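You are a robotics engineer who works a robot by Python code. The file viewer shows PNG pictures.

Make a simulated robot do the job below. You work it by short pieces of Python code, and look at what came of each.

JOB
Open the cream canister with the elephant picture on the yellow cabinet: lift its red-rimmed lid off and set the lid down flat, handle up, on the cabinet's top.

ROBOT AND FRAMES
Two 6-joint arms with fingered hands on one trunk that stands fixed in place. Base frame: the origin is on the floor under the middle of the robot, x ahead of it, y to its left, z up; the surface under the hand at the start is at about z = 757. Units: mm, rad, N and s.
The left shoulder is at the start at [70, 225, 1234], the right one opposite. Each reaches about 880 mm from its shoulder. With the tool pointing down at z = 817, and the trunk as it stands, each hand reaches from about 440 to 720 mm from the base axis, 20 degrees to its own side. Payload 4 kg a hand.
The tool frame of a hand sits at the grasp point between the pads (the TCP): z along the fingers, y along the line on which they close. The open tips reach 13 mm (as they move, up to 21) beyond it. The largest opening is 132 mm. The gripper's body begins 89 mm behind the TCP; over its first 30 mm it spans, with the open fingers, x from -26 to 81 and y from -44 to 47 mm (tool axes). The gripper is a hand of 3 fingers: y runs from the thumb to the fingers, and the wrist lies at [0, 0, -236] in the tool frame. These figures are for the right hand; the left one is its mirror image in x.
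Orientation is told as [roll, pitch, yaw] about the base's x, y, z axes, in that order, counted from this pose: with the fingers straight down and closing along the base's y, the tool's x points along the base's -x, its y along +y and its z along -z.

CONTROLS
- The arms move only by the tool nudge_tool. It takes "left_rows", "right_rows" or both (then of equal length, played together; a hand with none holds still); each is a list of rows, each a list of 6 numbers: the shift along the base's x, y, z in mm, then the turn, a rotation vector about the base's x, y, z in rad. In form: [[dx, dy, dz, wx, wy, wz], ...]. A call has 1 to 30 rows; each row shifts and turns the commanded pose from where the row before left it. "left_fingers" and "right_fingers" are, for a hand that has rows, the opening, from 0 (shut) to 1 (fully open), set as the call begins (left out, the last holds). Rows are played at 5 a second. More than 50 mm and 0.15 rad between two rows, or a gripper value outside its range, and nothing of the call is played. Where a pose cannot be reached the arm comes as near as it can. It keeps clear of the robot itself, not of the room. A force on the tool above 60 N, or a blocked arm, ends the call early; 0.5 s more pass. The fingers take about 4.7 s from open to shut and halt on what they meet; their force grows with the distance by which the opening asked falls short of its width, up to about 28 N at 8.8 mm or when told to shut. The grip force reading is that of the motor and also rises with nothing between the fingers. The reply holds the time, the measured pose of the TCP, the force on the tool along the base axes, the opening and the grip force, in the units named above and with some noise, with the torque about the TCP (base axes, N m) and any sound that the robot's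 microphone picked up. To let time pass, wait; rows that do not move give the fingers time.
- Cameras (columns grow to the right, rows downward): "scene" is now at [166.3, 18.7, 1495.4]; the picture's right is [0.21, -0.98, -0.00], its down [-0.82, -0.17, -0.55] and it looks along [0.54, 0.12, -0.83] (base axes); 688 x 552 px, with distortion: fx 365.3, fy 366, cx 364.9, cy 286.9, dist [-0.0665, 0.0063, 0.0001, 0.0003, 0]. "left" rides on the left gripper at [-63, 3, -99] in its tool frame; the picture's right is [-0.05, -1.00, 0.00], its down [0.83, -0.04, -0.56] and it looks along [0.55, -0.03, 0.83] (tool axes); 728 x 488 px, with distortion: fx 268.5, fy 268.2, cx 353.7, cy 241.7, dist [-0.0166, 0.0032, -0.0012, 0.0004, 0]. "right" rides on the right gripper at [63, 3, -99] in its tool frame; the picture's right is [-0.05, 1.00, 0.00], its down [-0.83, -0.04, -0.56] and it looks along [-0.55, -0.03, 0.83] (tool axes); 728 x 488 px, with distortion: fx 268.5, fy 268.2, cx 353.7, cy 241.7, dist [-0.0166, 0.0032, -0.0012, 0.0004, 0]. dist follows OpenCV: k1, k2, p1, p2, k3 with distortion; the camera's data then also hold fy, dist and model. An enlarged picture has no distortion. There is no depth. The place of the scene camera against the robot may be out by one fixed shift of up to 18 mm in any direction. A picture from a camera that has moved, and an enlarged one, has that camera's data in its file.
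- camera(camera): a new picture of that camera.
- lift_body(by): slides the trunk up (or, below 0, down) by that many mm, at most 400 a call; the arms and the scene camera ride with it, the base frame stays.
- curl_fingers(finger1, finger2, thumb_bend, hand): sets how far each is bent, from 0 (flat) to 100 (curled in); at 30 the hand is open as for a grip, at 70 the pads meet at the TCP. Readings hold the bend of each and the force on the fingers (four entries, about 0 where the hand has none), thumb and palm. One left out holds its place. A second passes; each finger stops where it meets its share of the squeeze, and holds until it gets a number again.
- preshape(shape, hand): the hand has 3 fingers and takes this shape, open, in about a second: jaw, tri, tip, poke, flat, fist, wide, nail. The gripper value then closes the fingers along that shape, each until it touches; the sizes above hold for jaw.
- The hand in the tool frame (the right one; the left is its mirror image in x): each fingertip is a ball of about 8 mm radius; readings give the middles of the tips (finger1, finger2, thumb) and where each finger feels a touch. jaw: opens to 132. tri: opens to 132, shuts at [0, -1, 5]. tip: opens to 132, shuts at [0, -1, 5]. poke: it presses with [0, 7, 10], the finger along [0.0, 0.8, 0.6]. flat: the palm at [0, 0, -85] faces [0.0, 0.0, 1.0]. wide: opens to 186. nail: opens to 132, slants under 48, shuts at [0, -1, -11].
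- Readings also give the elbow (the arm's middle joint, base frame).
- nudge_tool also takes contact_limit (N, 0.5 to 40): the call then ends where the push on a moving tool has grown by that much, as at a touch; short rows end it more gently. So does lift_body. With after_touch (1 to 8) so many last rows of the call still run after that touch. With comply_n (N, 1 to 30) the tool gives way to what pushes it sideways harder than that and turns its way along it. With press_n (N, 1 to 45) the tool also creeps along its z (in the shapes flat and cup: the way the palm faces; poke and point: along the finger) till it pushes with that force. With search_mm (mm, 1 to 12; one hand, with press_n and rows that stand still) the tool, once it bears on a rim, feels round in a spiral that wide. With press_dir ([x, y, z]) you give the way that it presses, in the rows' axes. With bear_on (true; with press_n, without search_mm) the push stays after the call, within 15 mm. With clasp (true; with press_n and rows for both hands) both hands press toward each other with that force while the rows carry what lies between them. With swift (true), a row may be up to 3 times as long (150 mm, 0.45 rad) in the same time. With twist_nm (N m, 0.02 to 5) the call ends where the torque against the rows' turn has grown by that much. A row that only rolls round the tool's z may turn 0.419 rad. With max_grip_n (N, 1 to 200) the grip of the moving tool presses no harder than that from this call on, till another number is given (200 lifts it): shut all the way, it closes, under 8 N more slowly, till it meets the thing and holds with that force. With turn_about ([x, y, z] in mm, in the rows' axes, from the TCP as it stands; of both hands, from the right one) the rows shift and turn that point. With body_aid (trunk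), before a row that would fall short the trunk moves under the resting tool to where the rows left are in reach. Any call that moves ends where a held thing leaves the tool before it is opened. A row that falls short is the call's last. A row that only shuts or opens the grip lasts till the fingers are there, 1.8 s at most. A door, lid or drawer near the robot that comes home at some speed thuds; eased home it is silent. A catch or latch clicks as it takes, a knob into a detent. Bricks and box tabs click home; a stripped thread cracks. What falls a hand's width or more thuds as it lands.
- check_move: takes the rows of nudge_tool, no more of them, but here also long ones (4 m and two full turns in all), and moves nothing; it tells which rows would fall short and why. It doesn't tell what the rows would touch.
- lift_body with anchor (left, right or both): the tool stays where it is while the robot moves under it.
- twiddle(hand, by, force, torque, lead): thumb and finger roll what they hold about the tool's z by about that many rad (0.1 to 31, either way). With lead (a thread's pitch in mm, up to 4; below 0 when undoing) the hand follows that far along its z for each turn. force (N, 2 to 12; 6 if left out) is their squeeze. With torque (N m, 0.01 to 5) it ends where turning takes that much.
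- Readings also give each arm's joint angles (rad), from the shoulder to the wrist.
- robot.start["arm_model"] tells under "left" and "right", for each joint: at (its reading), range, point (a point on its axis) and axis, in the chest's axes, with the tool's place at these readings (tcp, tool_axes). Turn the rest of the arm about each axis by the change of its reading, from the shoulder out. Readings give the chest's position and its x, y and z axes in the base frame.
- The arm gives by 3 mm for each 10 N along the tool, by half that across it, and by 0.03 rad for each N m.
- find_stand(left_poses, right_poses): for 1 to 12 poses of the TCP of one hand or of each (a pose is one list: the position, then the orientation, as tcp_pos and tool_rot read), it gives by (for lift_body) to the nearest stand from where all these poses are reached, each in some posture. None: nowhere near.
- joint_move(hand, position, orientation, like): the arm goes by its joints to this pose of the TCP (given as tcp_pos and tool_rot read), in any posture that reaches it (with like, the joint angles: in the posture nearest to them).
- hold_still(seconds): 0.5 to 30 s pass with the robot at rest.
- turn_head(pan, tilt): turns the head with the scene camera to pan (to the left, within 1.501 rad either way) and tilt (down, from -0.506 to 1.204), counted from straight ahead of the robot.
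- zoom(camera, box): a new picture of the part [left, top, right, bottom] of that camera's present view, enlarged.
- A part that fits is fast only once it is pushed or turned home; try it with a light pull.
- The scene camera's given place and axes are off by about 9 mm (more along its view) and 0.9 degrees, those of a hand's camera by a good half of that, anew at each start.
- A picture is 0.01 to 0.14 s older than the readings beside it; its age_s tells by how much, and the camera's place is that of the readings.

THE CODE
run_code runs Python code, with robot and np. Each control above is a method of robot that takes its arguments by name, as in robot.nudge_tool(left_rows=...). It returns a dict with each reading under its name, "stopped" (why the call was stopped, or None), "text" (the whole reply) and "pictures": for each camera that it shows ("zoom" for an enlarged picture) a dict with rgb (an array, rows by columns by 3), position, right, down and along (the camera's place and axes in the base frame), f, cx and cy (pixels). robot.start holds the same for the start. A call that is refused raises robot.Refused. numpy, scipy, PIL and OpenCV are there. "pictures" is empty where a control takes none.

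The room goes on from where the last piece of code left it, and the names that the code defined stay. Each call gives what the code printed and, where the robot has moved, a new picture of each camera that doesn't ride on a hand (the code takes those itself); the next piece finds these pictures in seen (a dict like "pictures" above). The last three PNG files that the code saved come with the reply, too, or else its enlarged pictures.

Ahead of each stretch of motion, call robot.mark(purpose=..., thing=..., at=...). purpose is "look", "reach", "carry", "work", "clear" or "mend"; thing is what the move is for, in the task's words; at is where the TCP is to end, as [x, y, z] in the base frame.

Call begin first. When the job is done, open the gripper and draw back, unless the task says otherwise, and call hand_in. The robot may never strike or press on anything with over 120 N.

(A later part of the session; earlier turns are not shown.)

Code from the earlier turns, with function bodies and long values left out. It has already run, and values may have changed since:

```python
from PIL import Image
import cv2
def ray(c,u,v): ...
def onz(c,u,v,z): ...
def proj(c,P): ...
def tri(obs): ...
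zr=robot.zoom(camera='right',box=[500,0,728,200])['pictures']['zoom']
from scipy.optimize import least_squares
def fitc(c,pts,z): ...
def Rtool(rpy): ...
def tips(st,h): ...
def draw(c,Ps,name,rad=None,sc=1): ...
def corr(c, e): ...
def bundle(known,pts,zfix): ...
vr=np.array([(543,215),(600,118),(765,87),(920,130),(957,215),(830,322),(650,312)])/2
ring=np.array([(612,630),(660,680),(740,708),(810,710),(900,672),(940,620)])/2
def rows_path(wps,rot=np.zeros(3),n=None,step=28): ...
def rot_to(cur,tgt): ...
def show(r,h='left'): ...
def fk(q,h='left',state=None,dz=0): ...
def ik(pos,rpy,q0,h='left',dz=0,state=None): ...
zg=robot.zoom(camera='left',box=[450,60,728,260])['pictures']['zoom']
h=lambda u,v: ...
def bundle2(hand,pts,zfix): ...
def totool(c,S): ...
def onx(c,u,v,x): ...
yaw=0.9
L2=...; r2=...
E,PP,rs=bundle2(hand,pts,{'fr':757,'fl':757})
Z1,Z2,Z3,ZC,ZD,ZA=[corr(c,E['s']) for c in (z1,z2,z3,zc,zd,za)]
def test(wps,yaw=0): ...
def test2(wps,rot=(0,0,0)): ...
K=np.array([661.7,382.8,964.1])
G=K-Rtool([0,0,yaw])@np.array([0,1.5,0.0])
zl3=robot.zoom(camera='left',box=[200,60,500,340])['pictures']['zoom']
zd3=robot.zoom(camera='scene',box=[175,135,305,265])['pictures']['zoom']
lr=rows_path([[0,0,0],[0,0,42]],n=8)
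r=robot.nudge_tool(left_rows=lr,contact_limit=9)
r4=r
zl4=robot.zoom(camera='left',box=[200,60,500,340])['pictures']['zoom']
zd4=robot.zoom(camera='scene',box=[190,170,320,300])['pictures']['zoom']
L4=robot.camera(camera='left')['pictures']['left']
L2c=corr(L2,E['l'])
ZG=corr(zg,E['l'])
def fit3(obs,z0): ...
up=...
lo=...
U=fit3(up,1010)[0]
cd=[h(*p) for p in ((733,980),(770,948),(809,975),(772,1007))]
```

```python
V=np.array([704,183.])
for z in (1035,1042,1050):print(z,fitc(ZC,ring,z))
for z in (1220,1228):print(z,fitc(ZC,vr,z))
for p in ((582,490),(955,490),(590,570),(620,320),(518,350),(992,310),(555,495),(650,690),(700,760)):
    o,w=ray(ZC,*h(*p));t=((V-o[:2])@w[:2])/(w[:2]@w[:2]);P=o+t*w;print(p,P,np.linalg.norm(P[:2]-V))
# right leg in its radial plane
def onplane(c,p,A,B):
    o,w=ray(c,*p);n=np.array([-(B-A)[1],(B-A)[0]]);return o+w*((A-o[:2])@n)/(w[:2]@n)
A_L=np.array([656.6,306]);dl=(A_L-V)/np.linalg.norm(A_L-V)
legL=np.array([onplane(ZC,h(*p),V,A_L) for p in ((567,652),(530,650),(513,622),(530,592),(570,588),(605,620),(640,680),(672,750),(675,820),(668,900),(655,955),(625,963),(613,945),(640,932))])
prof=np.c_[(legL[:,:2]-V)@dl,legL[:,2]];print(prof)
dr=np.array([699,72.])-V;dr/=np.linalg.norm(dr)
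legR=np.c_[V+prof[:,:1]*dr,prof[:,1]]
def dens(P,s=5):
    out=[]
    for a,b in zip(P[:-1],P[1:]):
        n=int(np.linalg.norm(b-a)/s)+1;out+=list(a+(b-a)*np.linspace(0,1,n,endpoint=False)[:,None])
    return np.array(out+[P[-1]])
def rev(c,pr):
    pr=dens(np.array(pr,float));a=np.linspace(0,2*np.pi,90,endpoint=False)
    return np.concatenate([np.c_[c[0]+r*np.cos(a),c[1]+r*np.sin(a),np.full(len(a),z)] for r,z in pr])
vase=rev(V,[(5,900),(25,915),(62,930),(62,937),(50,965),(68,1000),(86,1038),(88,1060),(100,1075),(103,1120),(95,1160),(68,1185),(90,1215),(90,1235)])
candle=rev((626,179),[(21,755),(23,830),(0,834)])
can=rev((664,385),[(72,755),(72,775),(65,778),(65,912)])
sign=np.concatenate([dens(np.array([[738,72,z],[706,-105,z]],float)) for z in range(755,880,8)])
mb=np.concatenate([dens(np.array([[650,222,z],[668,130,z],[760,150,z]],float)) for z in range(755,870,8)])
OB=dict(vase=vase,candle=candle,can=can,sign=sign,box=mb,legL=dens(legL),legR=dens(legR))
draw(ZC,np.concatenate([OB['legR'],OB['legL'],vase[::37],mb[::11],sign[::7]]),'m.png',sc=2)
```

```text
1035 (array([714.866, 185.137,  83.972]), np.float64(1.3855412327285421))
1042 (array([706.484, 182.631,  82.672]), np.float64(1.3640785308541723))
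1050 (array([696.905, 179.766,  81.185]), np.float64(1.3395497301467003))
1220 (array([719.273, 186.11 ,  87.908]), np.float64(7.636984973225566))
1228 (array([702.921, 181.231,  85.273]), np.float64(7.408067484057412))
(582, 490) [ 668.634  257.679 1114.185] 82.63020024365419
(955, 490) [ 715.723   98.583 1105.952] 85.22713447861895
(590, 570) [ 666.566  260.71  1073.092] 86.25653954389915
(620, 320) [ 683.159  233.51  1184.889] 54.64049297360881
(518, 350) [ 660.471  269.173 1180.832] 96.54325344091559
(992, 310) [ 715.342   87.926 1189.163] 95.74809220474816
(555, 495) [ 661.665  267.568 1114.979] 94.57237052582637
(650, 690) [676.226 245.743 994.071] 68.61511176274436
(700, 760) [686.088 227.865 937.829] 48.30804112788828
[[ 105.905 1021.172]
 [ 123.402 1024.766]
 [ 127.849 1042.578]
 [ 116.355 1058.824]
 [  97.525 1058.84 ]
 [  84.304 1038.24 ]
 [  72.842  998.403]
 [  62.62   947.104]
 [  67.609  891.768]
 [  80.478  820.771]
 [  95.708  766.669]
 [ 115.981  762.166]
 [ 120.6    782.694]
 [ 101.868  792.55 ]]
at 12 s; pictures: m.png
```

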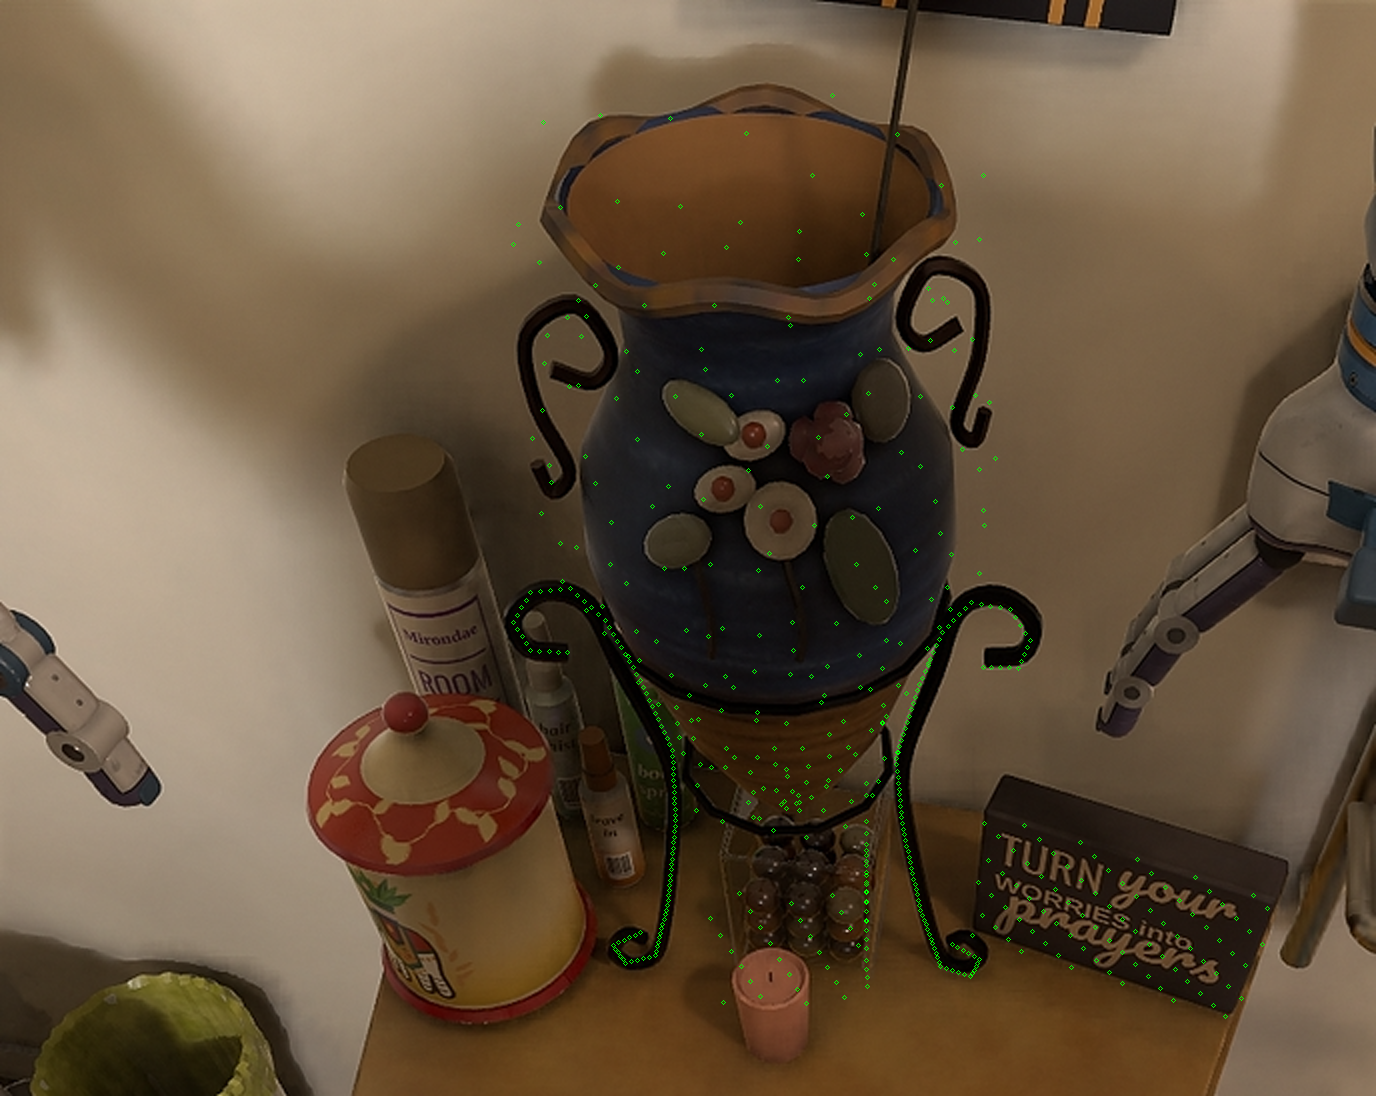

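```python
from scipy.spatial import cKDTree
from scipy import ndimage
hL=dens(np.array([[683,233,1185],[668,255,1200],[660,271,1180],[668,255,1120],[660,270,1115]],float))
hR=dens(np.array([[712,128,1185],[714,105,1205],[715,86,1189],[714,103,1125],[715,88,1120]],float))
OB['hand']=np.concatenate([hL,hR])
TR_={k:cKDTree(v) for k,v in OB.items()};ALL=cKDTree(np.concatenate(list(OB.values())))
sp=[]
for x in(-12,12):
    for P in dens(np.array([[x,15,4],[x,33,-14],[x,51,-49],[x,35,-89]],float),14): sp.append([*P,13])
for P in dens(np.array([[0,-15,4],[0,-33,-14],[0,-54,-50],[0,-33,-89]],float),14): sp.append([*P,13])
for y in(-22,0,22):
    for z in(-105,-125): sp.append([0,y,z,29])
sp+=[[-66,3,-108,22],[-50,3,-130,12],[34,2,-120,18],[0,0,-155,36],[0,0,-180,36],[0,0,-205,46],[0,0,-236,50]]
nh=len(sp)
for a in np.linspace(0,2*np.pi,24,endpoint=False):
    sp.append([64*np.cos(a),2+64*np.sin(a),51,5]);sp.append([53*np.cos(a),2+53*np.sin(a),63,5])
sp=np.array(sp)
def clear(p,yw,detail=False):
    P=np.array(p)+sp[:,:3]@Rtool([0,0,yw]).T
    if detail:
        o={}
        for k,t in TR_.items():
            d=t.query(P)[0]-sp[:,3];o[k]=(round(d.min()),sp[d.argmin(),:3].round().tolist())
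        return sorted(o.items(),key=lambda a:a[1][0])[:2]
    return (ALL.query(P)[0]-sp[:,3]).min()
# distance field
org=np.array([400,-120,700.]);res_=4.
grid=np.ones((100,155,165),bool);I=np.round((np.concatenate(list(OB.values()))-org)/res_).astype(int);I=I[((I>=0)&(I<grid.shape)).all(1)];grid[tuple(I.T)]=False
DF=ndimage.distance_transform_edt(grid)*res_
xs=np.arange(500,626,5.);ys=np.arange(20,301,5.);zs=np.arange(825,1011,5.)
X,Y,Zg=np.meshgrid(xs,ys,zs,indexing='ij');GP=np.stack([X,Y,Zg],-1).reshape(-1,3)
def ymin(x,z,dz=0): return 63+0.37*(z-dz-870)-0.88*(x-600)
CL={}
for yw in (1.15,.9,.4,0,-.4,-.8,-1.2,-1.57):
    off=sp[:,:3]@Rtool([0,0,yw]).T;c=np.full(len(GP),1e9)
    for o_,r_ in zip(off,sp[:,3]):
        c=np.minimum(c,ndimage.map_coordinates(DF,((GP+o_-org)/res_).T,order=1,mode='nearest')-r_)
    c=c.reshape(X.shape);CL[yw]=c
    for dz in (0,70):
        ok=Y>=ymin(X,Zg,dz)+4
        goal=(Zg==825)&(X>=595)
        for th in range(40,-20,-1):
            lab,n=ndimage.label(ok&(c>=th),np.ones((3,3,3)))
            s_=lab[4,-1,-3]
            if s_ and (goal&(lab==s_)).any():
                print(yw,dz,th,GP[(goal&(lab==s_)).ravel()].mean(0));break
```

```text
1.15 0 18 [595.  55. 825.]
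1.15 70 35 [599.  29. 825.]
0.9 0 18 [595.  55. 825.]
0.9 70 35 [597.5  27.5 825. ]
0.4 0 17 [595.  55. 825.]
0.4 70 35 [597.5  30.  825. ]
0 0 18 [595.  55. 825.]
0 70 35 [597.5  30.  825. ]
-0.4 0 16 [595.  55. 825.]
-0.4 70 28 [600.909  31.364 825.   ]
-0.8 0 17 [595.  55. 825.]
-0.8 70 27 [601.667  30.833 825.   ]
-1.2 0 17 [595.  55. 825.]
-1.2 70 35 [596.667  30.    825.   ]
-1.57 0 18 [595.  55. 825.]
-1.57 70 35 [597.5  30.  825. ]
at 12 s; pictures: none, as the robot has not moved
```

```python
from scipy.optimize import minimize
from scipy.interpolate import BSpline
ps=np.array(r4['left_tcp_pos'])
def cl_f(Ps,yws):
    out=[]
    for p,yw in zip(Ps,yws):
        P=p+sp[:,:3]@Rtool([0,0,yw]).T
        out.append(ndimage.map_coordinates(DF,((P-org)/res_).T,order=1,mode='nearest')-sp[:,3])
    return np.array(out)
def bs(C,u):
    n=len(C);t=np.r_[[0]*3,np.linspace(0,1,n-2),[1]*3];return BSpline(t,C,3)(u)
u=np.linspace(0,1,50)
SOL={}
for dz,end in ((0,[600,52,830]),(70,[602,35,835])):
    C0=np.array([[590,390,1008],[520,330,1000],[505,220,930],[520,140,870],[570,75,845]],float)
    def rs_(x):
        C=np.vstack([ps,x.reshape(-1,3),end]);P=bs(C,u);c=cl_f(P,[.9]*50).min(1)
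        return np.r_[np.maximum(0,38-c)**2/15,5*np.maximum(0,ymin(P[:,0],P[:,2],dz)+3-P[:,1]),0.06*np.diff(C,2,axis=0).ravel(),0.03*np.diff(C,axis=0).ravel(),np.maximum(0,845-P[:-4,2])]
    o=least_squares(rs_,C0.ravel(),diff_step=1e-3,max_nfev=30)
    C=np.vstack([ps,o.x.reshape(-1,3),end]);SOL[dz]=C
    for p in bs(C,np.linspace(0,1,16)): print(dz,p.round(),round(p[1]-ymin(p[0],p[2],dz)),clear(p,.9,True))
```

```text
0 [ 662.  382. 1006.] 323 [('can', (28, [37.0, 39.0, 63.0])), ('legL', (52, [0.0, -47.0, -38.0]))]
0 [ 596.  384. 1023.] 260 [('can', (43, [-51.0, 16.0, 63.0])), ('legL', (47, [0.0, -54.0, -50.0]))]
0 [ 547.  383. 1028.] 215 [('can', (48, [-37.0, -35.0, 63.0])), ('legL', (77, [0.0, -54.0, -50.0]))]
0 [ 512.  380. 1025.] 182 [('can', (57, [-37.0, -35.0, 63.0])), ('legL', (105, [0.0, -54.0, -50.0]))]
0 [ 484.  376. 1018.] 156 [('can', (71, [-45.0, -43.0, 51.0])), ('vase', (126, [0.0, -54.0, -50.0]))]
0 [ 462.  371. 1009.] 135 [('can', (83, [-45.0, -43.0, 51.0])), ('vase', (140, [0.0, -54.0, -50.0]))]
0 [444. 364. 998.] 116 [('can', (95, [-45.0, -43.0, 51.0])), ('vase', (152, [0.0, -54.0, -50.0]))]
0 [429. 355. 985.] 99 [('can', (107, [-45.0, -43.0, 51.0])), ('vase', (162, [0.0, -54.0, -50.0]))]
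0 [417. 344. 970.] 83 [('can', (118, [-45.0, -43.0, 51.0])), ('vase', (171, [0.0, -54.0, -50.0]))]
0 [409. 330. 954.] 68 [('can', (128, [-45.0, -43.0, 51.0])), ('vase', (178, [0.0, -54.0, -50.0]))]
0 [405. 311. 934.] 53 [('can', (137, [-55.0, -30.0, 51.0])), ('vase', (176, [0.0, -22.0, -125.0]))]
0 [407. 286. 910.] 39 [('can', (142, [-55.0, -30.0, 51.0])), ('candle', (157, [-17.0, -60.0, 51.0]))]
0 [416. 254. 883.] 24 [('candle', (133, [-17.0, -60.0, 51.0])), ('vase', (144, [0.0, 0.0, -236.0]))]
0 [441. 208. 856.] 11 [('candle', (97, [-32.0, -53.0, 51.0])), ('vase', (112, [0.0, 0.0, -236.0]))]
0 [498. 143. 836.] 3 [('candle', (44, [-55.0, -30.0, 51.0])), ('vase', (60, [0.0, 0.0, -236.0]))]
0 [600.  52. 830.] 4 [('vase', (17, [-66.0, 3.0, -108.0])), ('legR', (32, [-45.0, -43.0, 51.0]))]
70 [ 662.  382. 1006.] 349 [('can', (28, [37.0, 39.0, 63.0])), ('legL', (52, [0.0, -47.0, -38.0]))]
70 [ 607.  375. 1023.] 288 [('legL', (36, [0.0, -47.0, -38.0])), ('can', (43, [-46.0, 29.0, 63.0]))]
70 [ 570.  359. 1024.] 238 [('can', (44, [-14.0, -49.0, 63.0])), ('legL', (47, [0.0, -54.0, -50.0]))]
70 [ 545.  337. 1015.] 198 [('can', (36, [-46.0, -24.0, 63.0])), ('vase', (55, [0.0, -54.0, -50.0]))]
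70 [ 528.  314. 1001.] 165 [('can', (40, [-46.0, -24.0, 63.0])), ('vase', (56, [0.0, -54.0, -50.0]))]
70 [515. 290. 985.] 136 [('can', (48, [-62.0, -15.0, 51.0])), ('vase', (62, [0.0, -49.0, -60.0]))]
70 [506. 267. 968.] 111 [('vase', (64, [0.0, -22.0, -125.0])), ('can', (64, [-62.0, -15.0, 51.0]))]
70 [500. 244. 951.] 89 [('vase', (64, [0.0, -22.0, -125.0])), ('can', (83, [-62.0, -15.0, 51.0]))]
70 [496. 222. 933.] 70 [('vase', (64, [0.0, 0.0, -205.0])), ('candle', (69, [-17.0, -60.0, 51.0]))]
70 [494. 200. 916.] 53 [('candle', (54, [-32.0, -53.0, 51.0])), ('vase', (61, [0.0, 0.0, -205.0]))]
70 [496. 177. 899.] 38 [('candle', (44, [-45.0, -43.0, 51.0])), ('vase', (57, [0.0, 0.0, -236.0]))]
70 [500. 154. 882.] 24 [('candle', (38, [-45.0, -43.0, 51.0])), ('vase', (53, [0.0, 0.0, -236.0]))]
70 [508. 129. 867.] 13 [('candle', (37, [-55.0, -30.0, 51.0])), ('vase', (51, [0.0, 0.0, -236.0]))]
70 [524. 102. 853.] 5 [('candle', (37, [-62.0, -15.0, 51.0])), ('vase', (46, [0.0, 0.0, -236.0]))]
70 [554.  71. 842.] 3 [('vase', (37, [0.0, 0.0, -236.0])), ('candle', (39, [-64.0, 2.0, 51.0]))]
70 [602.  35. 835.] 13 [('vase', (30, [0.0, 0.0, -236.0])), ('legR', (34, [-55.0, -30.0, 51.0]))]
at 12 s; pictures: none, as the robot has not moved
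```

```python
robot.mark(purpose='carry',thing="red-rimmed lid",at=[603,30,818])
r=robot.lift_body(by=68,anchor='left');show(r);r5=r
print(r['chest position'],r['right_tcp_pos'])
p0=np.array(r['left_tcp_pos'])
W=[p0,[595,375,1012],[535,320,1005],[512,230,955],[514,150,902],[548,84,866],[588,44,849],[603,31,836]]
lr=rows_path(W,n=28)
P=p0+np.cumsum(np.array(lr)[:,:3],0)
for p in P: print(p.round(),round(p[1]-ymin(p[0],p[2],68)),clear(p,.9,True))
print(robot.check_move(left_rows=lr+[[0,0,-28,0,0,0]])['text'])
```

```text
t 13.8 stopped None
  left_tcp_pos [664.0, 383.4, 1006.7]
  left_tool_rot [0.004, 0.002, 0.899]
  left_ft_force [-0.5, 0.0, -2.3]
  left_torque [-0.04, -0.01, 0.0]
  left_finger_gap 16.1
  left_grasp_force 14.8
  left_shape jaw
  left_bend [66.0, 66.0, 65.0]
  left_finger forces [7.0, 6.9, 0.0, 0.1, 13.9, 0.1]
  left_fingertips [[-12.3, 14.7, 4.6], [12.3, 15.0, 4.6], [0.1, -15.4, 3.7]]
  left_touch [[-8.0, 11.0, 5.0], [8.5, 11.0, 4.6], [-0.6, -9.5, 4.7]]
  left_joint angles [1.997, 0.305, 0.0, 0.979, -0.145, -0.99, 2.267]
  left_elbow [363.3, 319.9, 1402.9]
[25.9, 0.4, 1301.4] [528.4, -220.9, 1151.4]
[ 662.  383. 1007.] 349 [('can', (28, [27.0, 48.0, 63.0])), ('legL', (53, [0.0, -47.0, -38.0]))]
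[ 656.  383. 1007.] 344 [('can', (28, [27.0, 48.0, 63.0])), ('legL', (50, [0.0, -47.0, -38.0]))]
[ 647.  383. 1008.] 336 [('can', (28, [-14.0, 53.0, 63.0])), ('legL', (45, [0.0, -47.0, -38.0]))]
[ 635.  383. 1009.] 324 [('can', (29, [-37.0, 39.0, 63.0])), ('legL', (40, [0.0, -47.0, -38.0]))]
[ 620.  381. 1011.] 309 [('can', (31, [-46.0, 29.0, 63.0])), ('legL', (36, [0.0, -54.0, -50.0]))]
[ 603.  378. 1012.] 290 [('can', (32, [26.0, -44.0, 63.0])), ('legL', (35, [0.0, -54.0, -50.0]))]
[ 585.  370. 1012.] 266 [('can', (33, [-51.0, 16.0, 63.0])), ('legL', (37, [0.0, -54.0, -50.0]))]
[ 567.  358. 1012.] 238 [('can', (32, [-53.0, 2.0, 63.0])), ('legL', (44, [0.0, -54.0, -50.0]))]
[ 550.  341. 1010.] 207 [('can', (31, [-46.0, -24.0, 63.0])), ('vase', (56, [0.0, -54.0, -50.0]))]
[ 535.  320. 1005.] 175 [('can', (36, [-46.0, -24.0, 63.0])), ('vase', (54, [0.0, -54.0, -50.0]))]
[525. 298. 996.] 148 [('can', (44, [-62.0, -15.0, 51.0])), ('vase', (53, [0.0, -54.0, -50.0]))]
[518. 275. 984.] 123 [('can', (53, [-62.0, -15.0, 51.0])), ('vase', (55, [0.0, -22.0, -125.0]))]
[514. 252. 969.] 102 [('vase', (51, [0.0, -22.0, -125.0])), ('can', (67, [-62.0, -15.0, 51.0]))]
[512. 228. 954.] 82 [('vase', (48, [0.0, -22.0, -125.0])), ('candle', (74, [-14.0, -49.0, 63.0]))]
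[510. 205. 938.] 63 [('vase', (49, [0.0, -22.0, -125.0])), ('candle', (59, [-27.0, -44.0, 63.0]))]
[510. 182. 923.] 45 [('vase', (45, [0.0, 0.0, -205.0])), ('candle', (47, [-27.0, -44.0, 63.0]))]
[512. 160. 908.] 30 [('candle', (36, [-45.0, -43.0, 51.0])), ('vase', (43, [0.0, 0.0, -236.0]))]
[517. 138. 895.] 19 [('candle', (28, [-55.0, -30.0, 51.0])), ('vase', (40, [0.0, 0.0, -236.0]))]
[526. 118. 882.] 10 [('candle', (27, [-62.0, -15.0, 51.0])), ('vase', (37, [0.0, 0.0, -236.0]))]
[537.  99. 873.] 5 [('candle', (29, [-62.0, -15.0, 51.0])), ('vase', (35, [0.0, 0.0, -236.0]))]
[549.  83. 865.] 2 [('candle', (32, [-64.0, 2.0, 51.0])), ('vase', (33, [0.0, 0.0, -236.0]))]
[562.  68. 861.] 1 [('vase', (31, [0.0, 0.0, -236.0])), ('candle', (37, [-62.0, 19.0, 51.0]))]
[574.  56. 856.] 1 [('vase', (30, [0.0, 0.0, -236.0])), ('candle', (41, [-62.0, 19.0, 51.0]))]
[585.  47. 851.] 3 [('vase', (30, [0.0, 0.0, -236.0])), ('candle', (47, [-62.0, 19.0, 51.0]))]
[593.  40. 845.] 5 [('vase', (31, [0.0, 0.0, -236.0])), ('legR', (43, [-45.0, -43.0, 51.0]))]
[598.  35. 840.] 7 [('vase', (32, [0.0, 0.0, -236.0])), ('legR', (38, [-55.0, -30.0, 51.0]))]
[602.  32. 837.] 8 [('vase', (32, [0.0, 0.0, -236.0])), ('legR', (34, [-55.0, -30.0, 51.0]))]
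[603.  31. 836.] 8 [('vase', (33, [0.0, 0.0, -236.0])), ('legR', (33, [-55.0, -30.0, 51.0]))]
left hand would fall short: row 22 (row 22: the arm would meet the robot's body; short by 11.0 mm and 0.0 rad; another posture of the arm reaches the last pose; with body_aid the robot looks for a place from which the rows are in reach)
left fingertips at the last pose, as now bent (base frame): [[597.0, 49.0, 803.0], [582.0, 30.0, 803.0], [614.0, 20.0, 804.0]]
at 14 s; pictures: scene
```

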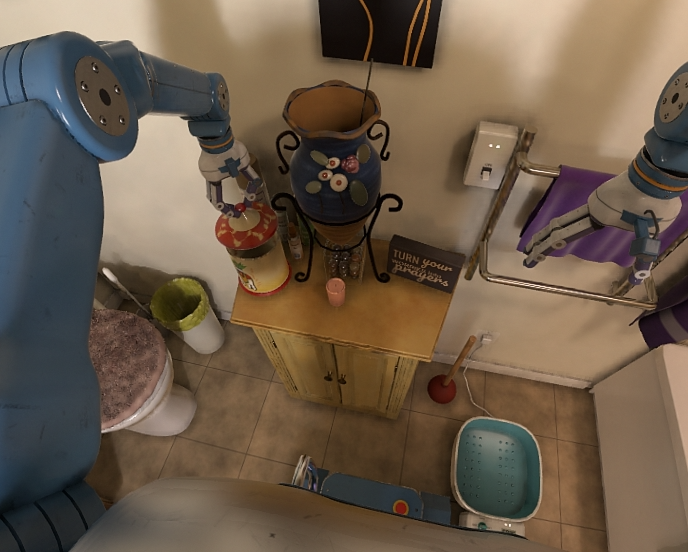

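```python
W=[p0,[595,375,1012],[535,320,1005],[512,230,955],[514,150,900],[548,90,860],[588,50,844],[603,35,836]]
lr=rows_path(W,n=28)
P=p0+np.cumsum(np.array(lr)[:,:3],0)
q=np.array(r5['left_joint angles'])
for p in P[13:]:
    q,e=ik(p+[-17,0,11],[0,-.02,.9],q,state=r5)
    print(p.round(),round(p[1]-ymin(p[0],p[2],68)),clear(p,.9,True)[0],q)
print(robot.check_move(left_rows=lr+[[0,0,-28,0,0,0]])['text'])
lr_=[list(x) for x in lr];lr_[5][1]-=4
print(robot.check_move(left_rows=lr_+[[0,0,-28,0,0,0]])['text'])
```

```text
[512. 229. 955.] 83 ('vase', (48, [0.0, -22.0, -125.0])) [ 2.256  0.002  0.     1.855 -0.044 -0.389  2.51 ]
[510. 206. 939.] 64 ('vase', (49, [0.0, -22.0, -125.0])) [ 2.216 -0.086 -0.     1.844  0.099 -0.361  2.447]
[510. 184. 924.] 46 ('vase', (46, [0.0, 0.0, -205.0])) [ 2.175 -0.167  0.     1.82   0.229 -0.347  2.393]
[511. 162. 909.] 32 ('candle', (36, [-45.0, -43.0, 51.0])) [ 2.132 -0.237 -0.     1.78   0.321 -0.346  2.37 ]
[517. 141. 894.] 21 ('candle', (28, [-55.0, -30.0, 51.0])) [ 2.083 -0.291 -0.     1.721  0.359 -0.356  2.389]
[525. 122. 880.] 15 ('candle', (25, [-55.0, -30.0, 51.0])) [ 2.031 -0.33   0.     1.645  0.348 -0.377  2.445]
[536. 105. 868.] 12 ('candle', (25, [-62.0, -15.0, 51.0])) [ 1.978 -0.355  0.     1.558  0.305 -0.407  2.518]
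[549.  89. 860.] 10 ('candle', (27, [-64.0, 2.0, 51.0])) [ 1.929 -0.37  -0.     1.465  0.252 -0.447  2.592]
[562.  76. 854.] 10 ('vase', (27, [0.0, 0.0, -236.0])) [ 1.884 -0.378  0.     1.371  0.201 -0.493  2.655]
[574.  64. 850.] 10 ('vase', (26, [0.0, 0.0, -236.0])) [ 1.84  -0.383  0.     1.28   0.157 -0.54   2.707]
[584.  54. 846.] 11 ('vase', (26, [0.0, 0.0, -236.0])) [ 1.799 -0.384  0.     1.196  0.119 -0.584  2.747]
[592.  46. 842.] 12 ('vase', (27, [0.0, 0.0, -236.0])) [ 1.761 -0.385 -0.     1.122  0.089 -0.621  2.777]
[598.  40. 839.] 12 ('vase', (28, [0.0, 0.0, -236.0])) [ 1.73  -0.385 -0.     1.064  0.066 -0.65   2.799]
[602.  36. 837.] 12 ('vase', (29, [0.0, 0.0, -236.0])) [ 1.709 -0.385 -0.     1.025  0.052 -0.669  2.812]
[603.  35. 836.] 12 ('vase', (29, [0.0, 0.0, -236.0])) [ 1.702 -0.385 -0.     1.011  0.048 -0.675  2.816]
every row is in reach
left fingertips at the last pose, as now bent (base frame): [[597.0, 53.0, 803.0], [582.0, 34.0, 803.0], [614.0, 24.0, 804.0]]
every row is in reach
left fingertips at the last pose, as now bent (base frame): [[597.0, 49.0, 803.0], [582.0, 30.0, 803.0], [614.0, 20.0, 804.0]]
at 14 s; pictures: scene
```

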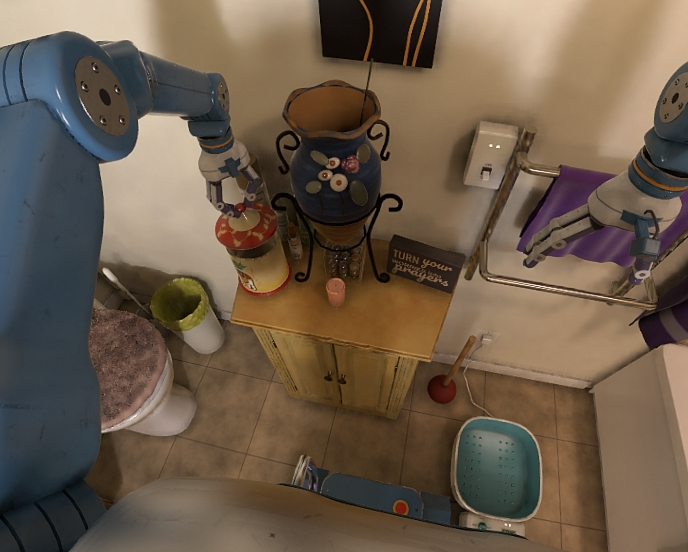

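```python
zw=robot.zoom(camera='scene',box=[100,50,330,270])['pictures']['zoom'];c=corr(zw,E['s'])
im=cv2.resize(np.ascontiguousarray(c['rgb']),None,fx=2,fy=2,interpolation=cv2.INTER_CUBIC)
Rt=Rtool(r5['left_tool_rot'])
for s_ in sp[nh-13:nh]:
    C=p0+Rt@s_[:3];w=C-c['position'];w/=np.linalg.norm(w);a=np.cross(w,[0,0,1]);a/=np.linalg.norm(a);b=np.cross(w,a)
    t=np.linspace(0,2*np.pi,40)[:,None]
    cv2.polylines(im,[(proj(c,C+s_[3]*(a*np.cos(t)+b*np.sin(t)))*2).astype(np.int32)],True,(0,255,0),1)
Image.fromarray(im).save('w.png')
```

```text
at 14 s; pictures: w.png
```

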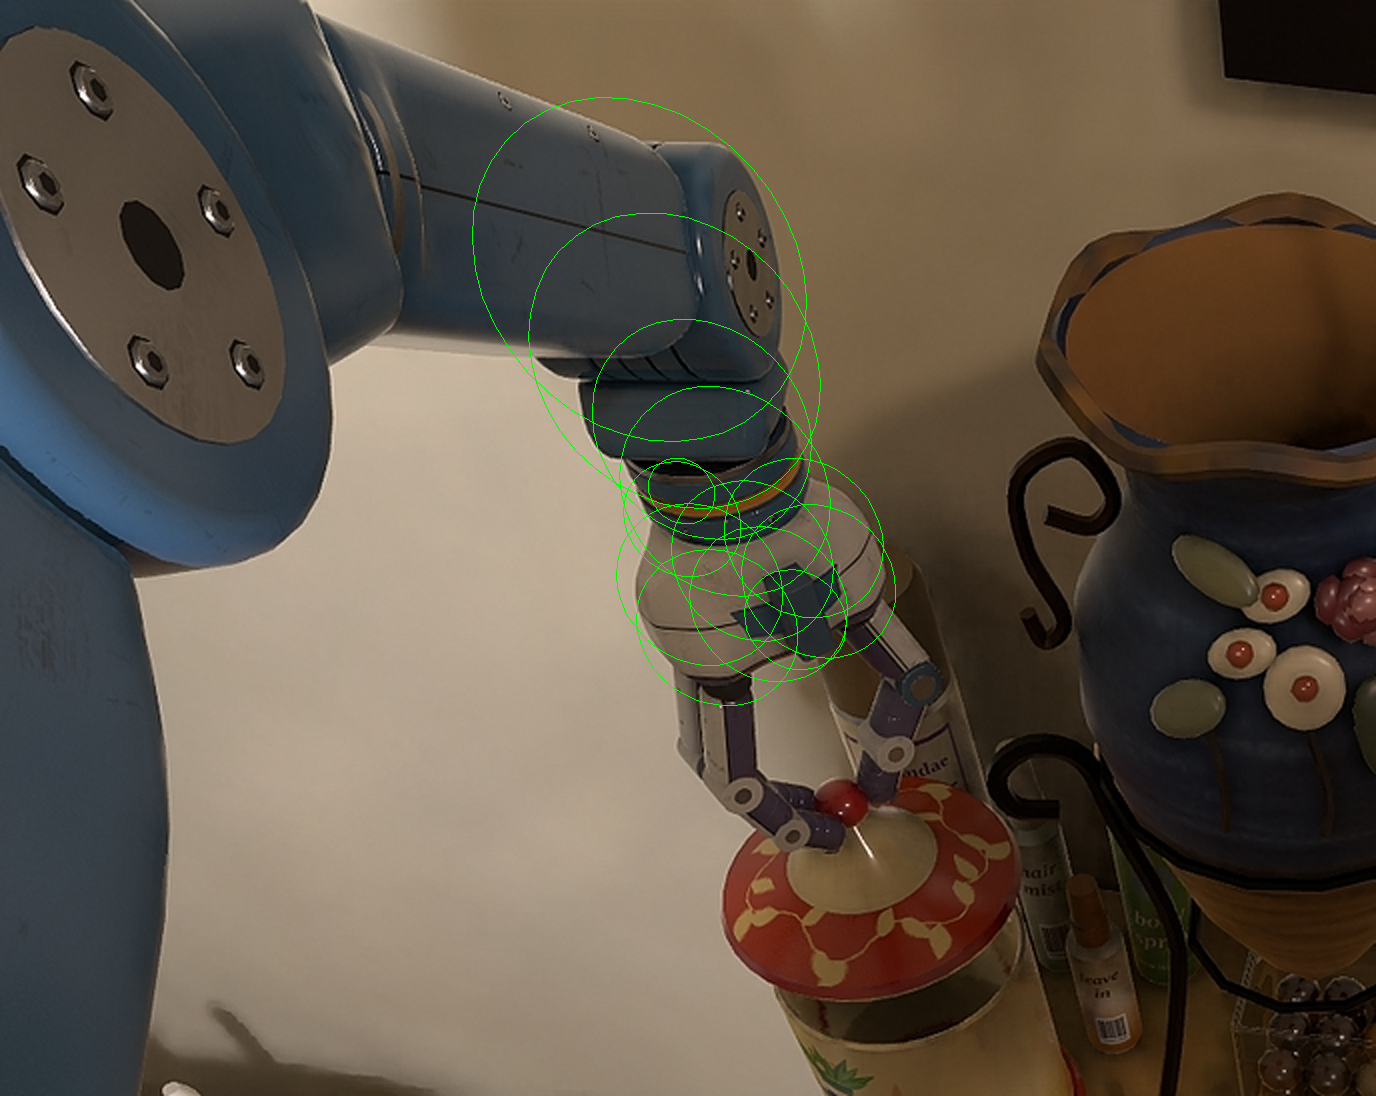

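```python
robot.mark(purpose='carry',thing="red-rimmed lid",at=[603,35,818])
r=robot.nudge_tool(left_rows=lr);show(r);r6=r
print(r['chest position'])
L6=robot.camera(camera='left')['pictures']['left'];draw(L6,[],'l6.png',sc=2)
z6=robot.zoom(camera='scene',box=[280,210,490,380])['pictures']['zoom'];draw(z6,[],'z6.png',sc=2)
```

```text
t 19.9 stopped None
  left_tcp_pos [601.0, 34.4, 837.0]
  left_tool_rot [0.005, -0.005, 0.902]
  left_ft_force [0.3, 0.1, -1.3]
  left_torque [0.03, 0.03, -0.01]
  left_finger_gap 16.1
  left_grasp_force 14.9
  left_shape jaw
  left_bend [66.0, 66.0, 65.0]
  left_finger forces [7.1, 7.0, 0.1, 0.1, 14.0, 0.0]
  left_fingertips [[-12.3, 14.7, 4.6], [12.3, 15.0, 4.6], [0.1, -15.4, 3.7]]
  left_touch [[-8.5, 11.2, 4.3], [8.6, 10.2, 4.8], [0.4, -9.9, 3.8]]
  left_joint angles [1.712, -0.386, 0.0, 1.028, 0.065, -0.66, 2.803]
  left_elbow [371.7, 103.6, 1310.1]
[25.7, 0.2, 1301.4]
at 20 s; pictures: scene, l6.png, z6.png
```

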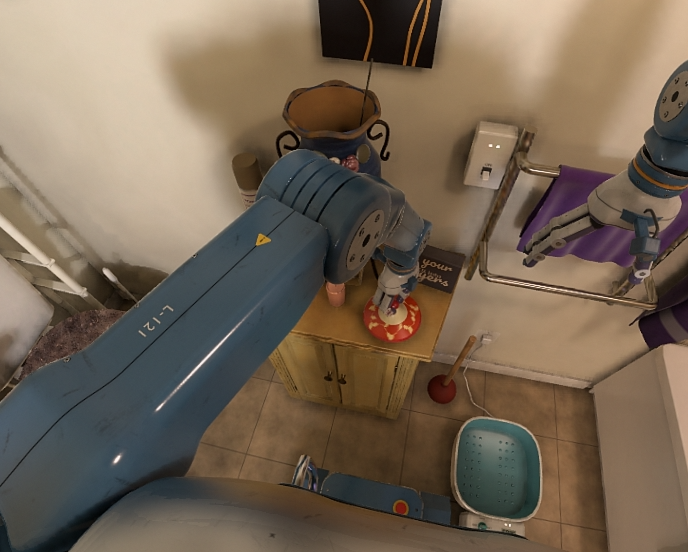

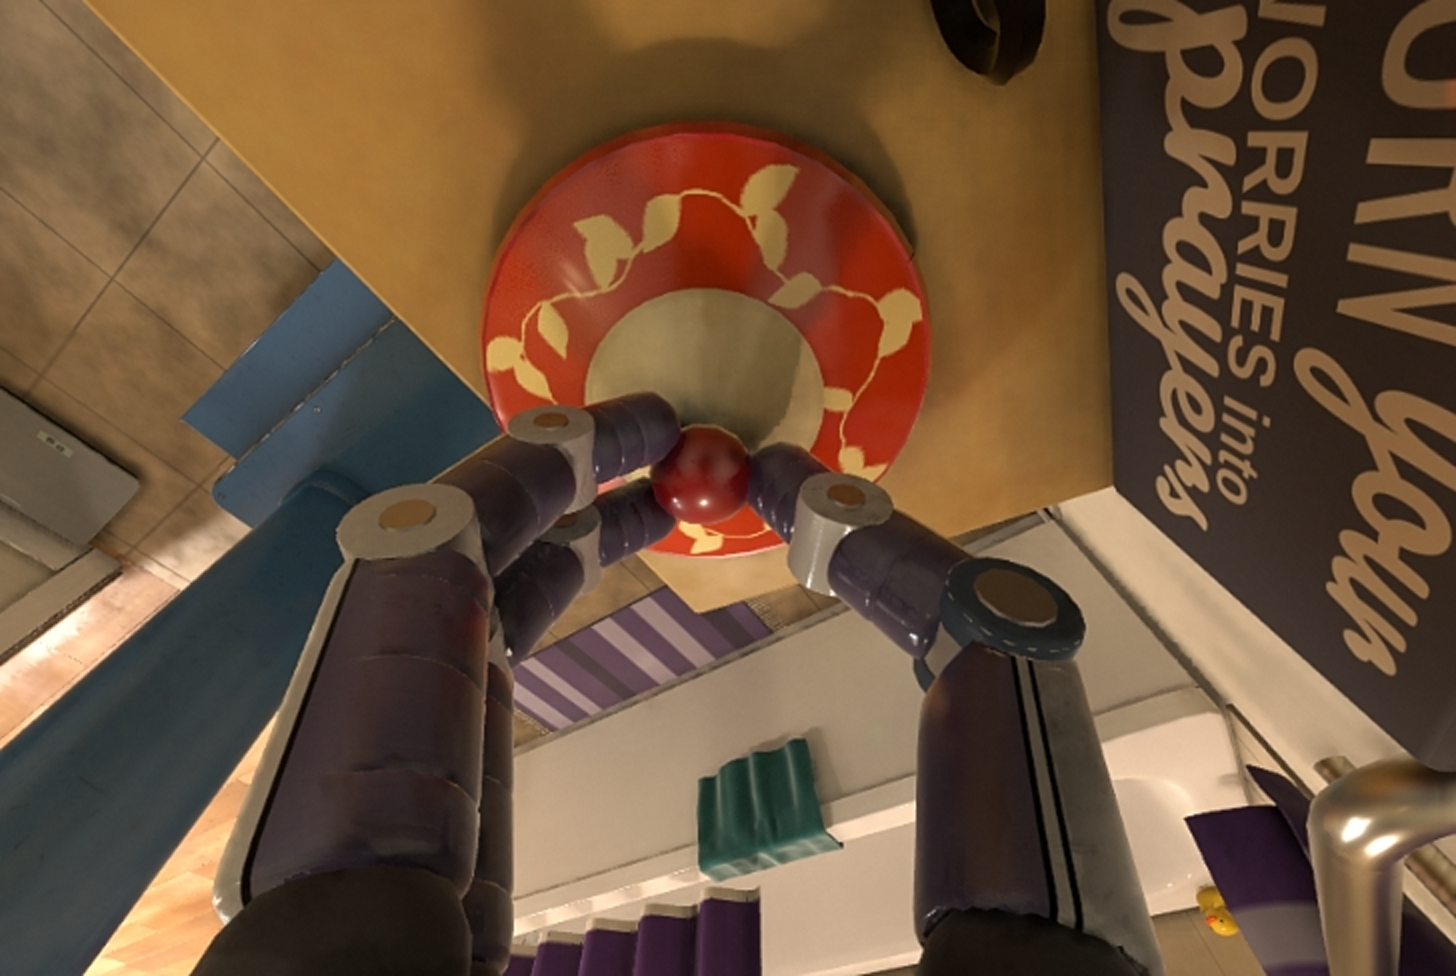

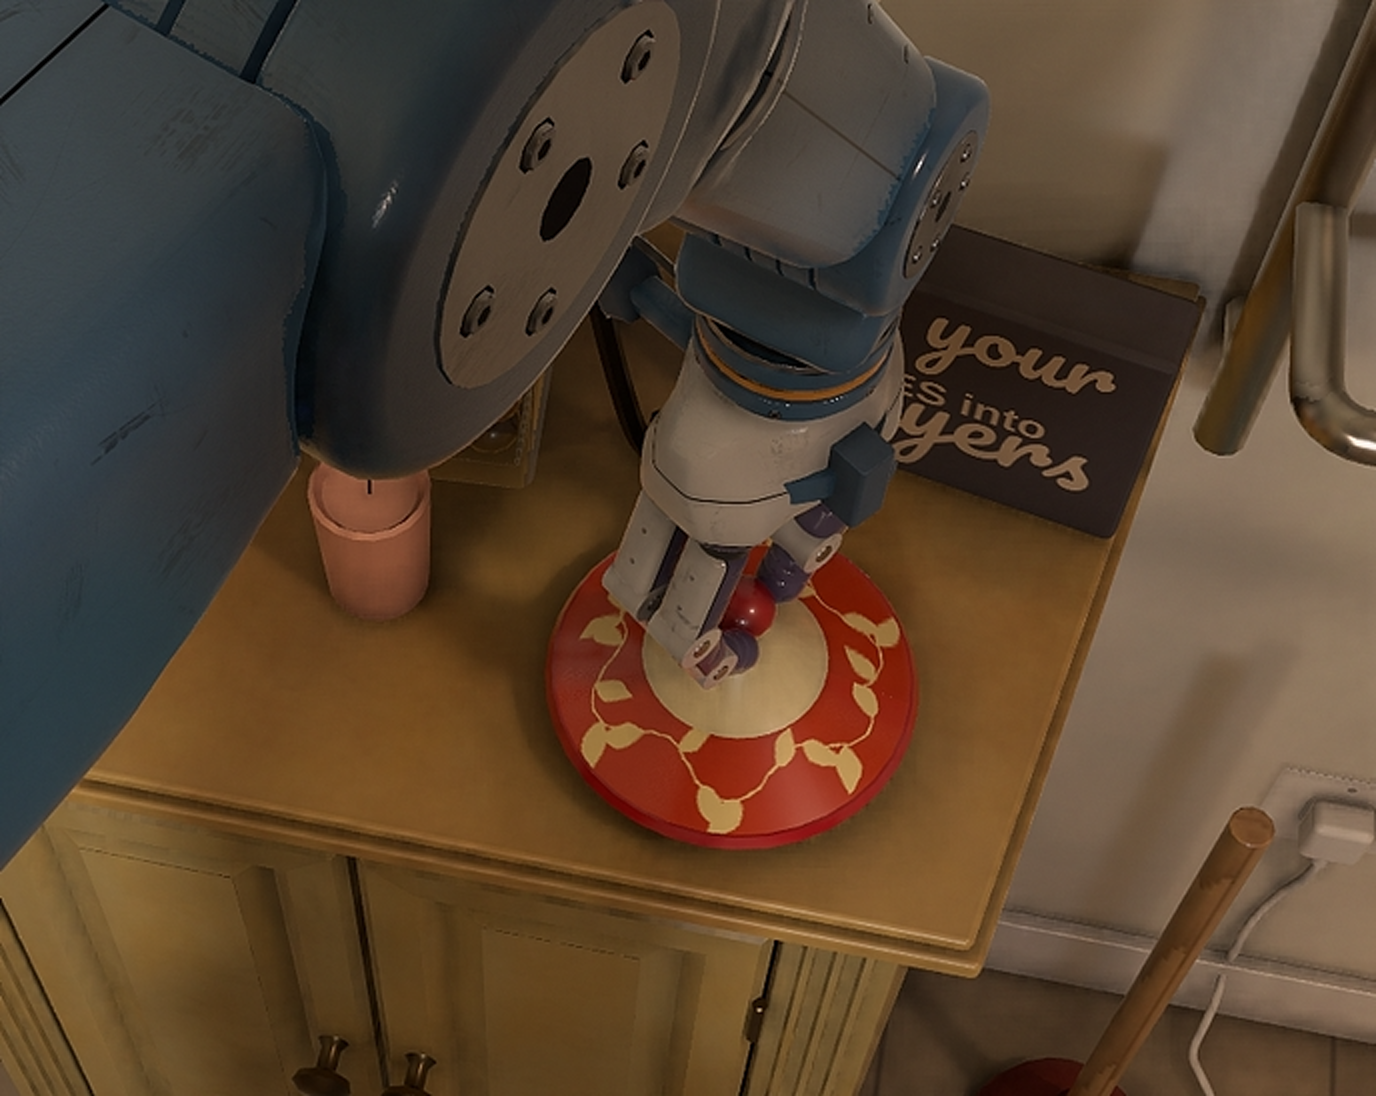

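```python
L6c=corr(L6,E['l'])
print('edge',onz(L6c,*h(300,216),756),onz(L6c,*h(696,612),756),'foot',onz(L6c,*h(995,82),780))
robot.mark(purpose='carry',thing="red-rimmed lid",at=[603,34,815])
rows=[[1,0,-4,0,0,0]]*2+[[0,0,-3,0,0,0]]+[[0,0,-2,0,0,0]]*11
r=robot.nudge_tool(left_rows=rows,contact_limit=3);show(r);r7=r
L7=robot.camera(camera='left')['pictures']['left'];draw(L7,[],'l7.png',sc=1)
z7=robot.zoom(camera='scene',box=[330,270,450,370])['pictures']['zoom'];draw(z7,[],'z7.png',sc=1)
print([robot.camera(camera='left').get('left_ft_force') for i in range(6)])
```

```text
edge [521.222 146.058 756.   ] [519.451 -68.177 756.   ] foot [700.737  58.549 780.   ]
t 21.6 stopped stopped in row 6 (left hand): the force on the tool changed by as much as was asked; the commanded pose now lies on the row's line, as far along as the tool got
  left_tcp_pos [603.4, 33.6, 823.4]
  left_tool_rot [0.007, -0.001, 0.894]
  left_ft_force [0.2, -0.7, -2.0]
  left_torque [0.04, 0.04, 0.01]
  left_finger_gap 16.7
  left_grasp_force 15.0
  left_shape jaw
  left_bend [66.0, 66.0, 65.0]
  left_finger forces [7.3, 7.2, 0.1, 0.0, 14.4, 0.1]
  left_fingertips [[-12.3, 14.7, 4.6], [12.3, 15.0, 4.6], [0.4, -16.6, 2.8]]
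  left_touch [[-8.7, 10.5, 5.2], [8.1, 11.2, 5.3], [0.0, -10.1, 3.9]]
  left_joint angles [1.663, -0.374, 0.0, 0.972, 0.037, -0.674, 2.812]
  left_elbow [373.5, 106.5, 1299.6]
[None, None, None, None, None, None]
at 22 s; pictures: scene, l7.png, z7.png
```

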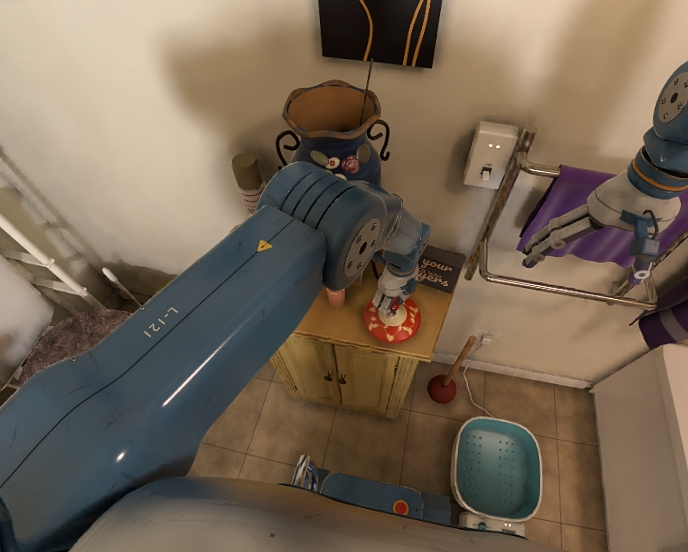

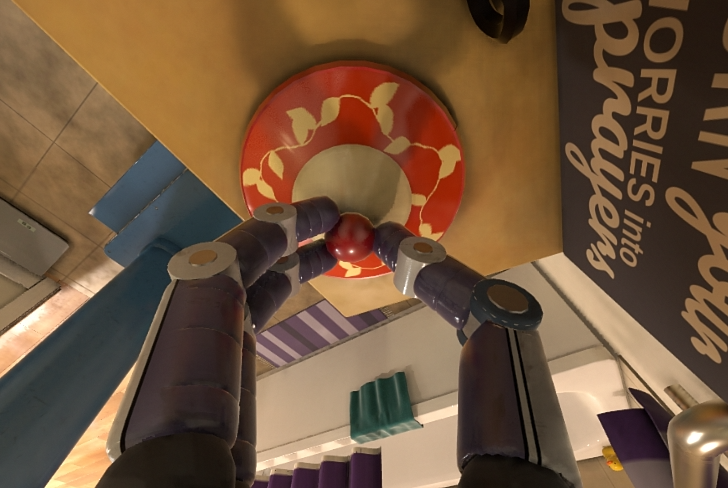

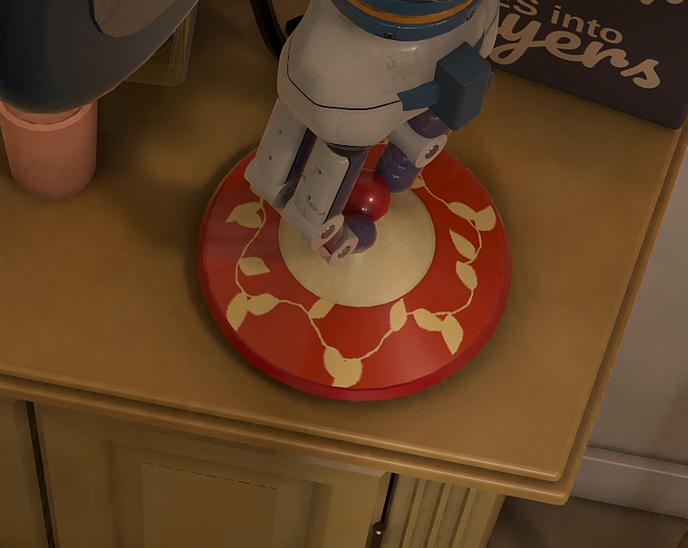

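```python
robot.mark(purpose='clear',thing="red-rimmed lid",at=[460,300,1000])
r=robot.nudge_tool(left_rows=[[0,0,-1,0,0,0]]+[[0]*6]*5,left_fingers=0.36);show(r);r8=r
print([l for l in r['text'].split('\n') if 'sound' in l or 'heard' in l])
L8=robot.camera(camera='left')['pictures']['left'];draw(L8,[],'l8.png',sc=1)
z8=robot.zoom(camera='scene',box=[330,270,450,370])['pictures']['zoom'];draw(z8,[],'z8.png',sc=1)
p0=np.array(r['left_tcp_pos'])
sp_all=sp.copy();sp=sp_all[:nh]
lid=rev((602,35),[(68,768),(67,776),(34,789),(8,812),(12,820),(12,826),(7,833),(0,835)])
TR_['lid']=cKDTree(lid)
W=[p0,[600,38,852],[568,76,878],[515,140,912],[460,300,1000]]
lr=rows_path(W,n=20)
P=p0+np.cumsum(np.array(lr)[:,:3],0)
for p in P: print(p.round(),round(p[1]-ymin(p[0],p[2],68)),clear(p,.9,True))
print(robot.check_move(left_rows=lr)['text'])
```

```text
t 22.8 stopped None
  left_tcp_pos [602.4, 33.9, 821.9]
  left_tool_rot [0.007, -0.002, 0.899]
  left_ft_force [0.3, 0.4, 0.0]
  left_mean force [-0.08, -0.08, 0.12]
  left_torque [-0.02, 0.01, -0.03]
  left_finger_gap 48.0
  left_grasp_force 0.0
  left_shape jaw
  left_bend [56.0, 56.0, 55.0]
  left_finger forces [0.0, 0.0, 0.0, 0.0, 0.0, 0.1]
  left_fingertips [[-12.5, 32.0, 4.7], [11.5, 31.3, 5.2], [0.1, -33.5, 4.5]]
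  left_joint angles [1.658, -0.372, 0.0, 0.969, 0.035, -0.672, 2.813]
  left_elbow [373.9, 106.5, 1299.2]
[]
[602.  34. 825.] 15 [('lid', (-9, [0.0, -15.0, 4.0])), ('vase', (30, [-66.0, 3.0, -108.0]))]
[602.  34. 833.] 12 [('lid', (-8, [0.0, -15.0, 4.0])), ('vase', (30, [-66.0, 3.0, -108.0]))]
[602.  36. 845.] 9 [('lid', (-2, [0.0, -15.0, 4.0])), ('vase', (29, [0.0, 0.0, -236.0]))]
[598.  41. 858.] 6 [('lid', (7, [0.0, -15.0, 4.0])), ('vase', (26, [0.0, 0.0, -236.0]))]
[588.  53. 868.] 5 [('lid', (17, [0.0, -15.0, 4.0])), ('vase', (22, [0.0, 0.0, -236.0]))]
[573.  70. 876.] 7 [('vase', (20, [0.0, 0.0, -236.0])), ('lid', (33, [0.0, -15.0, 4.0]))]
[557.  89. 884.] 8 [('vase', (22, [0.0, 0.0, -236.0])), ('lid', (55, [0.0, -15.0, 4.0]))]
[540. 107. 893.] 8 [('vase', (28, [0.0, 0.0, -236.0])), ('lid', (79, [0.0, -24.0, -5.0]))]
[525. 126. 904.] 10 [('vase', (37, [0.0, 0.0, -236.0])), ('candle', (98, [0.0, -15.0, 4.0]))]
[512. 145. 915.] 13 [('vase', (47, [0.0, 0.0, -205.0])), ('candle', (107, [0.0, -15.0, 4.0]))]
[500. 166. 927.] 19 [('vase', (56, [0.0, 0.0, -205.0])), ('candle', (119, [0.0, -15.0, 4.0]))]
[491. 187. 939.] 28 [('vase', (66, [-66.0, 3.0, -108.0])), ('legL', (120, [-66.0, 3.0, -108.0]))]
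[483. 209. 951.] 38 [('vase', (75, [0.0, -22.0, -125.0])), ('legL', (121, [-66.0, 3.0, -108.0]))]
[477. 229. 962.] 49 [('vase', (82, [0.0, -22.0, -125.0])), ('legL', (124, [-66.0, 3.0, -108.0]))]
[472. 249. 973.] 60 [('vase', (91, [0.0, -22.0, -125.0])), ('legL', (130, [-66.0, 3.0, -108.0]))]
[468. 266. 982.] 70 [('vase', (96, [0.0, -54.0, -50.0])), ('legL', (138, [-66.0, 3.0, -108.0]))]
[464. 280. 989.] 79 [('vase', (100, [0.0, -54.0, -50.0])), ('legL', (145, [-66.0, 3.0, -108.0]))]
[462. 291. 995.] 85 [('vase', (104, [0.0, -54.0, -50.0])), ('legL', (147, [0.0, -54.0, -50.0]))]
[461. 298. 999.] 89 [('vase', (107, [0.0, -54.0, -50.0])), ('legL', (147, [0.0, -54.0, -50.0]))]
[ 460.  300. 1000.] 91 [('vase', (108, [0.0, -54.0, -50.0])), ('legL', (147, [0.0, -54.0, -50.0]))]
every row is in reach
left fingertips at the last pose, as now bent (base frame): [[443.0, 329.0, 996.0], [428.0, 311.0, 996.0], [487.0, 280.0, 997.0]]
at 23 s; pictures: scene, l8.png, z8.png
```

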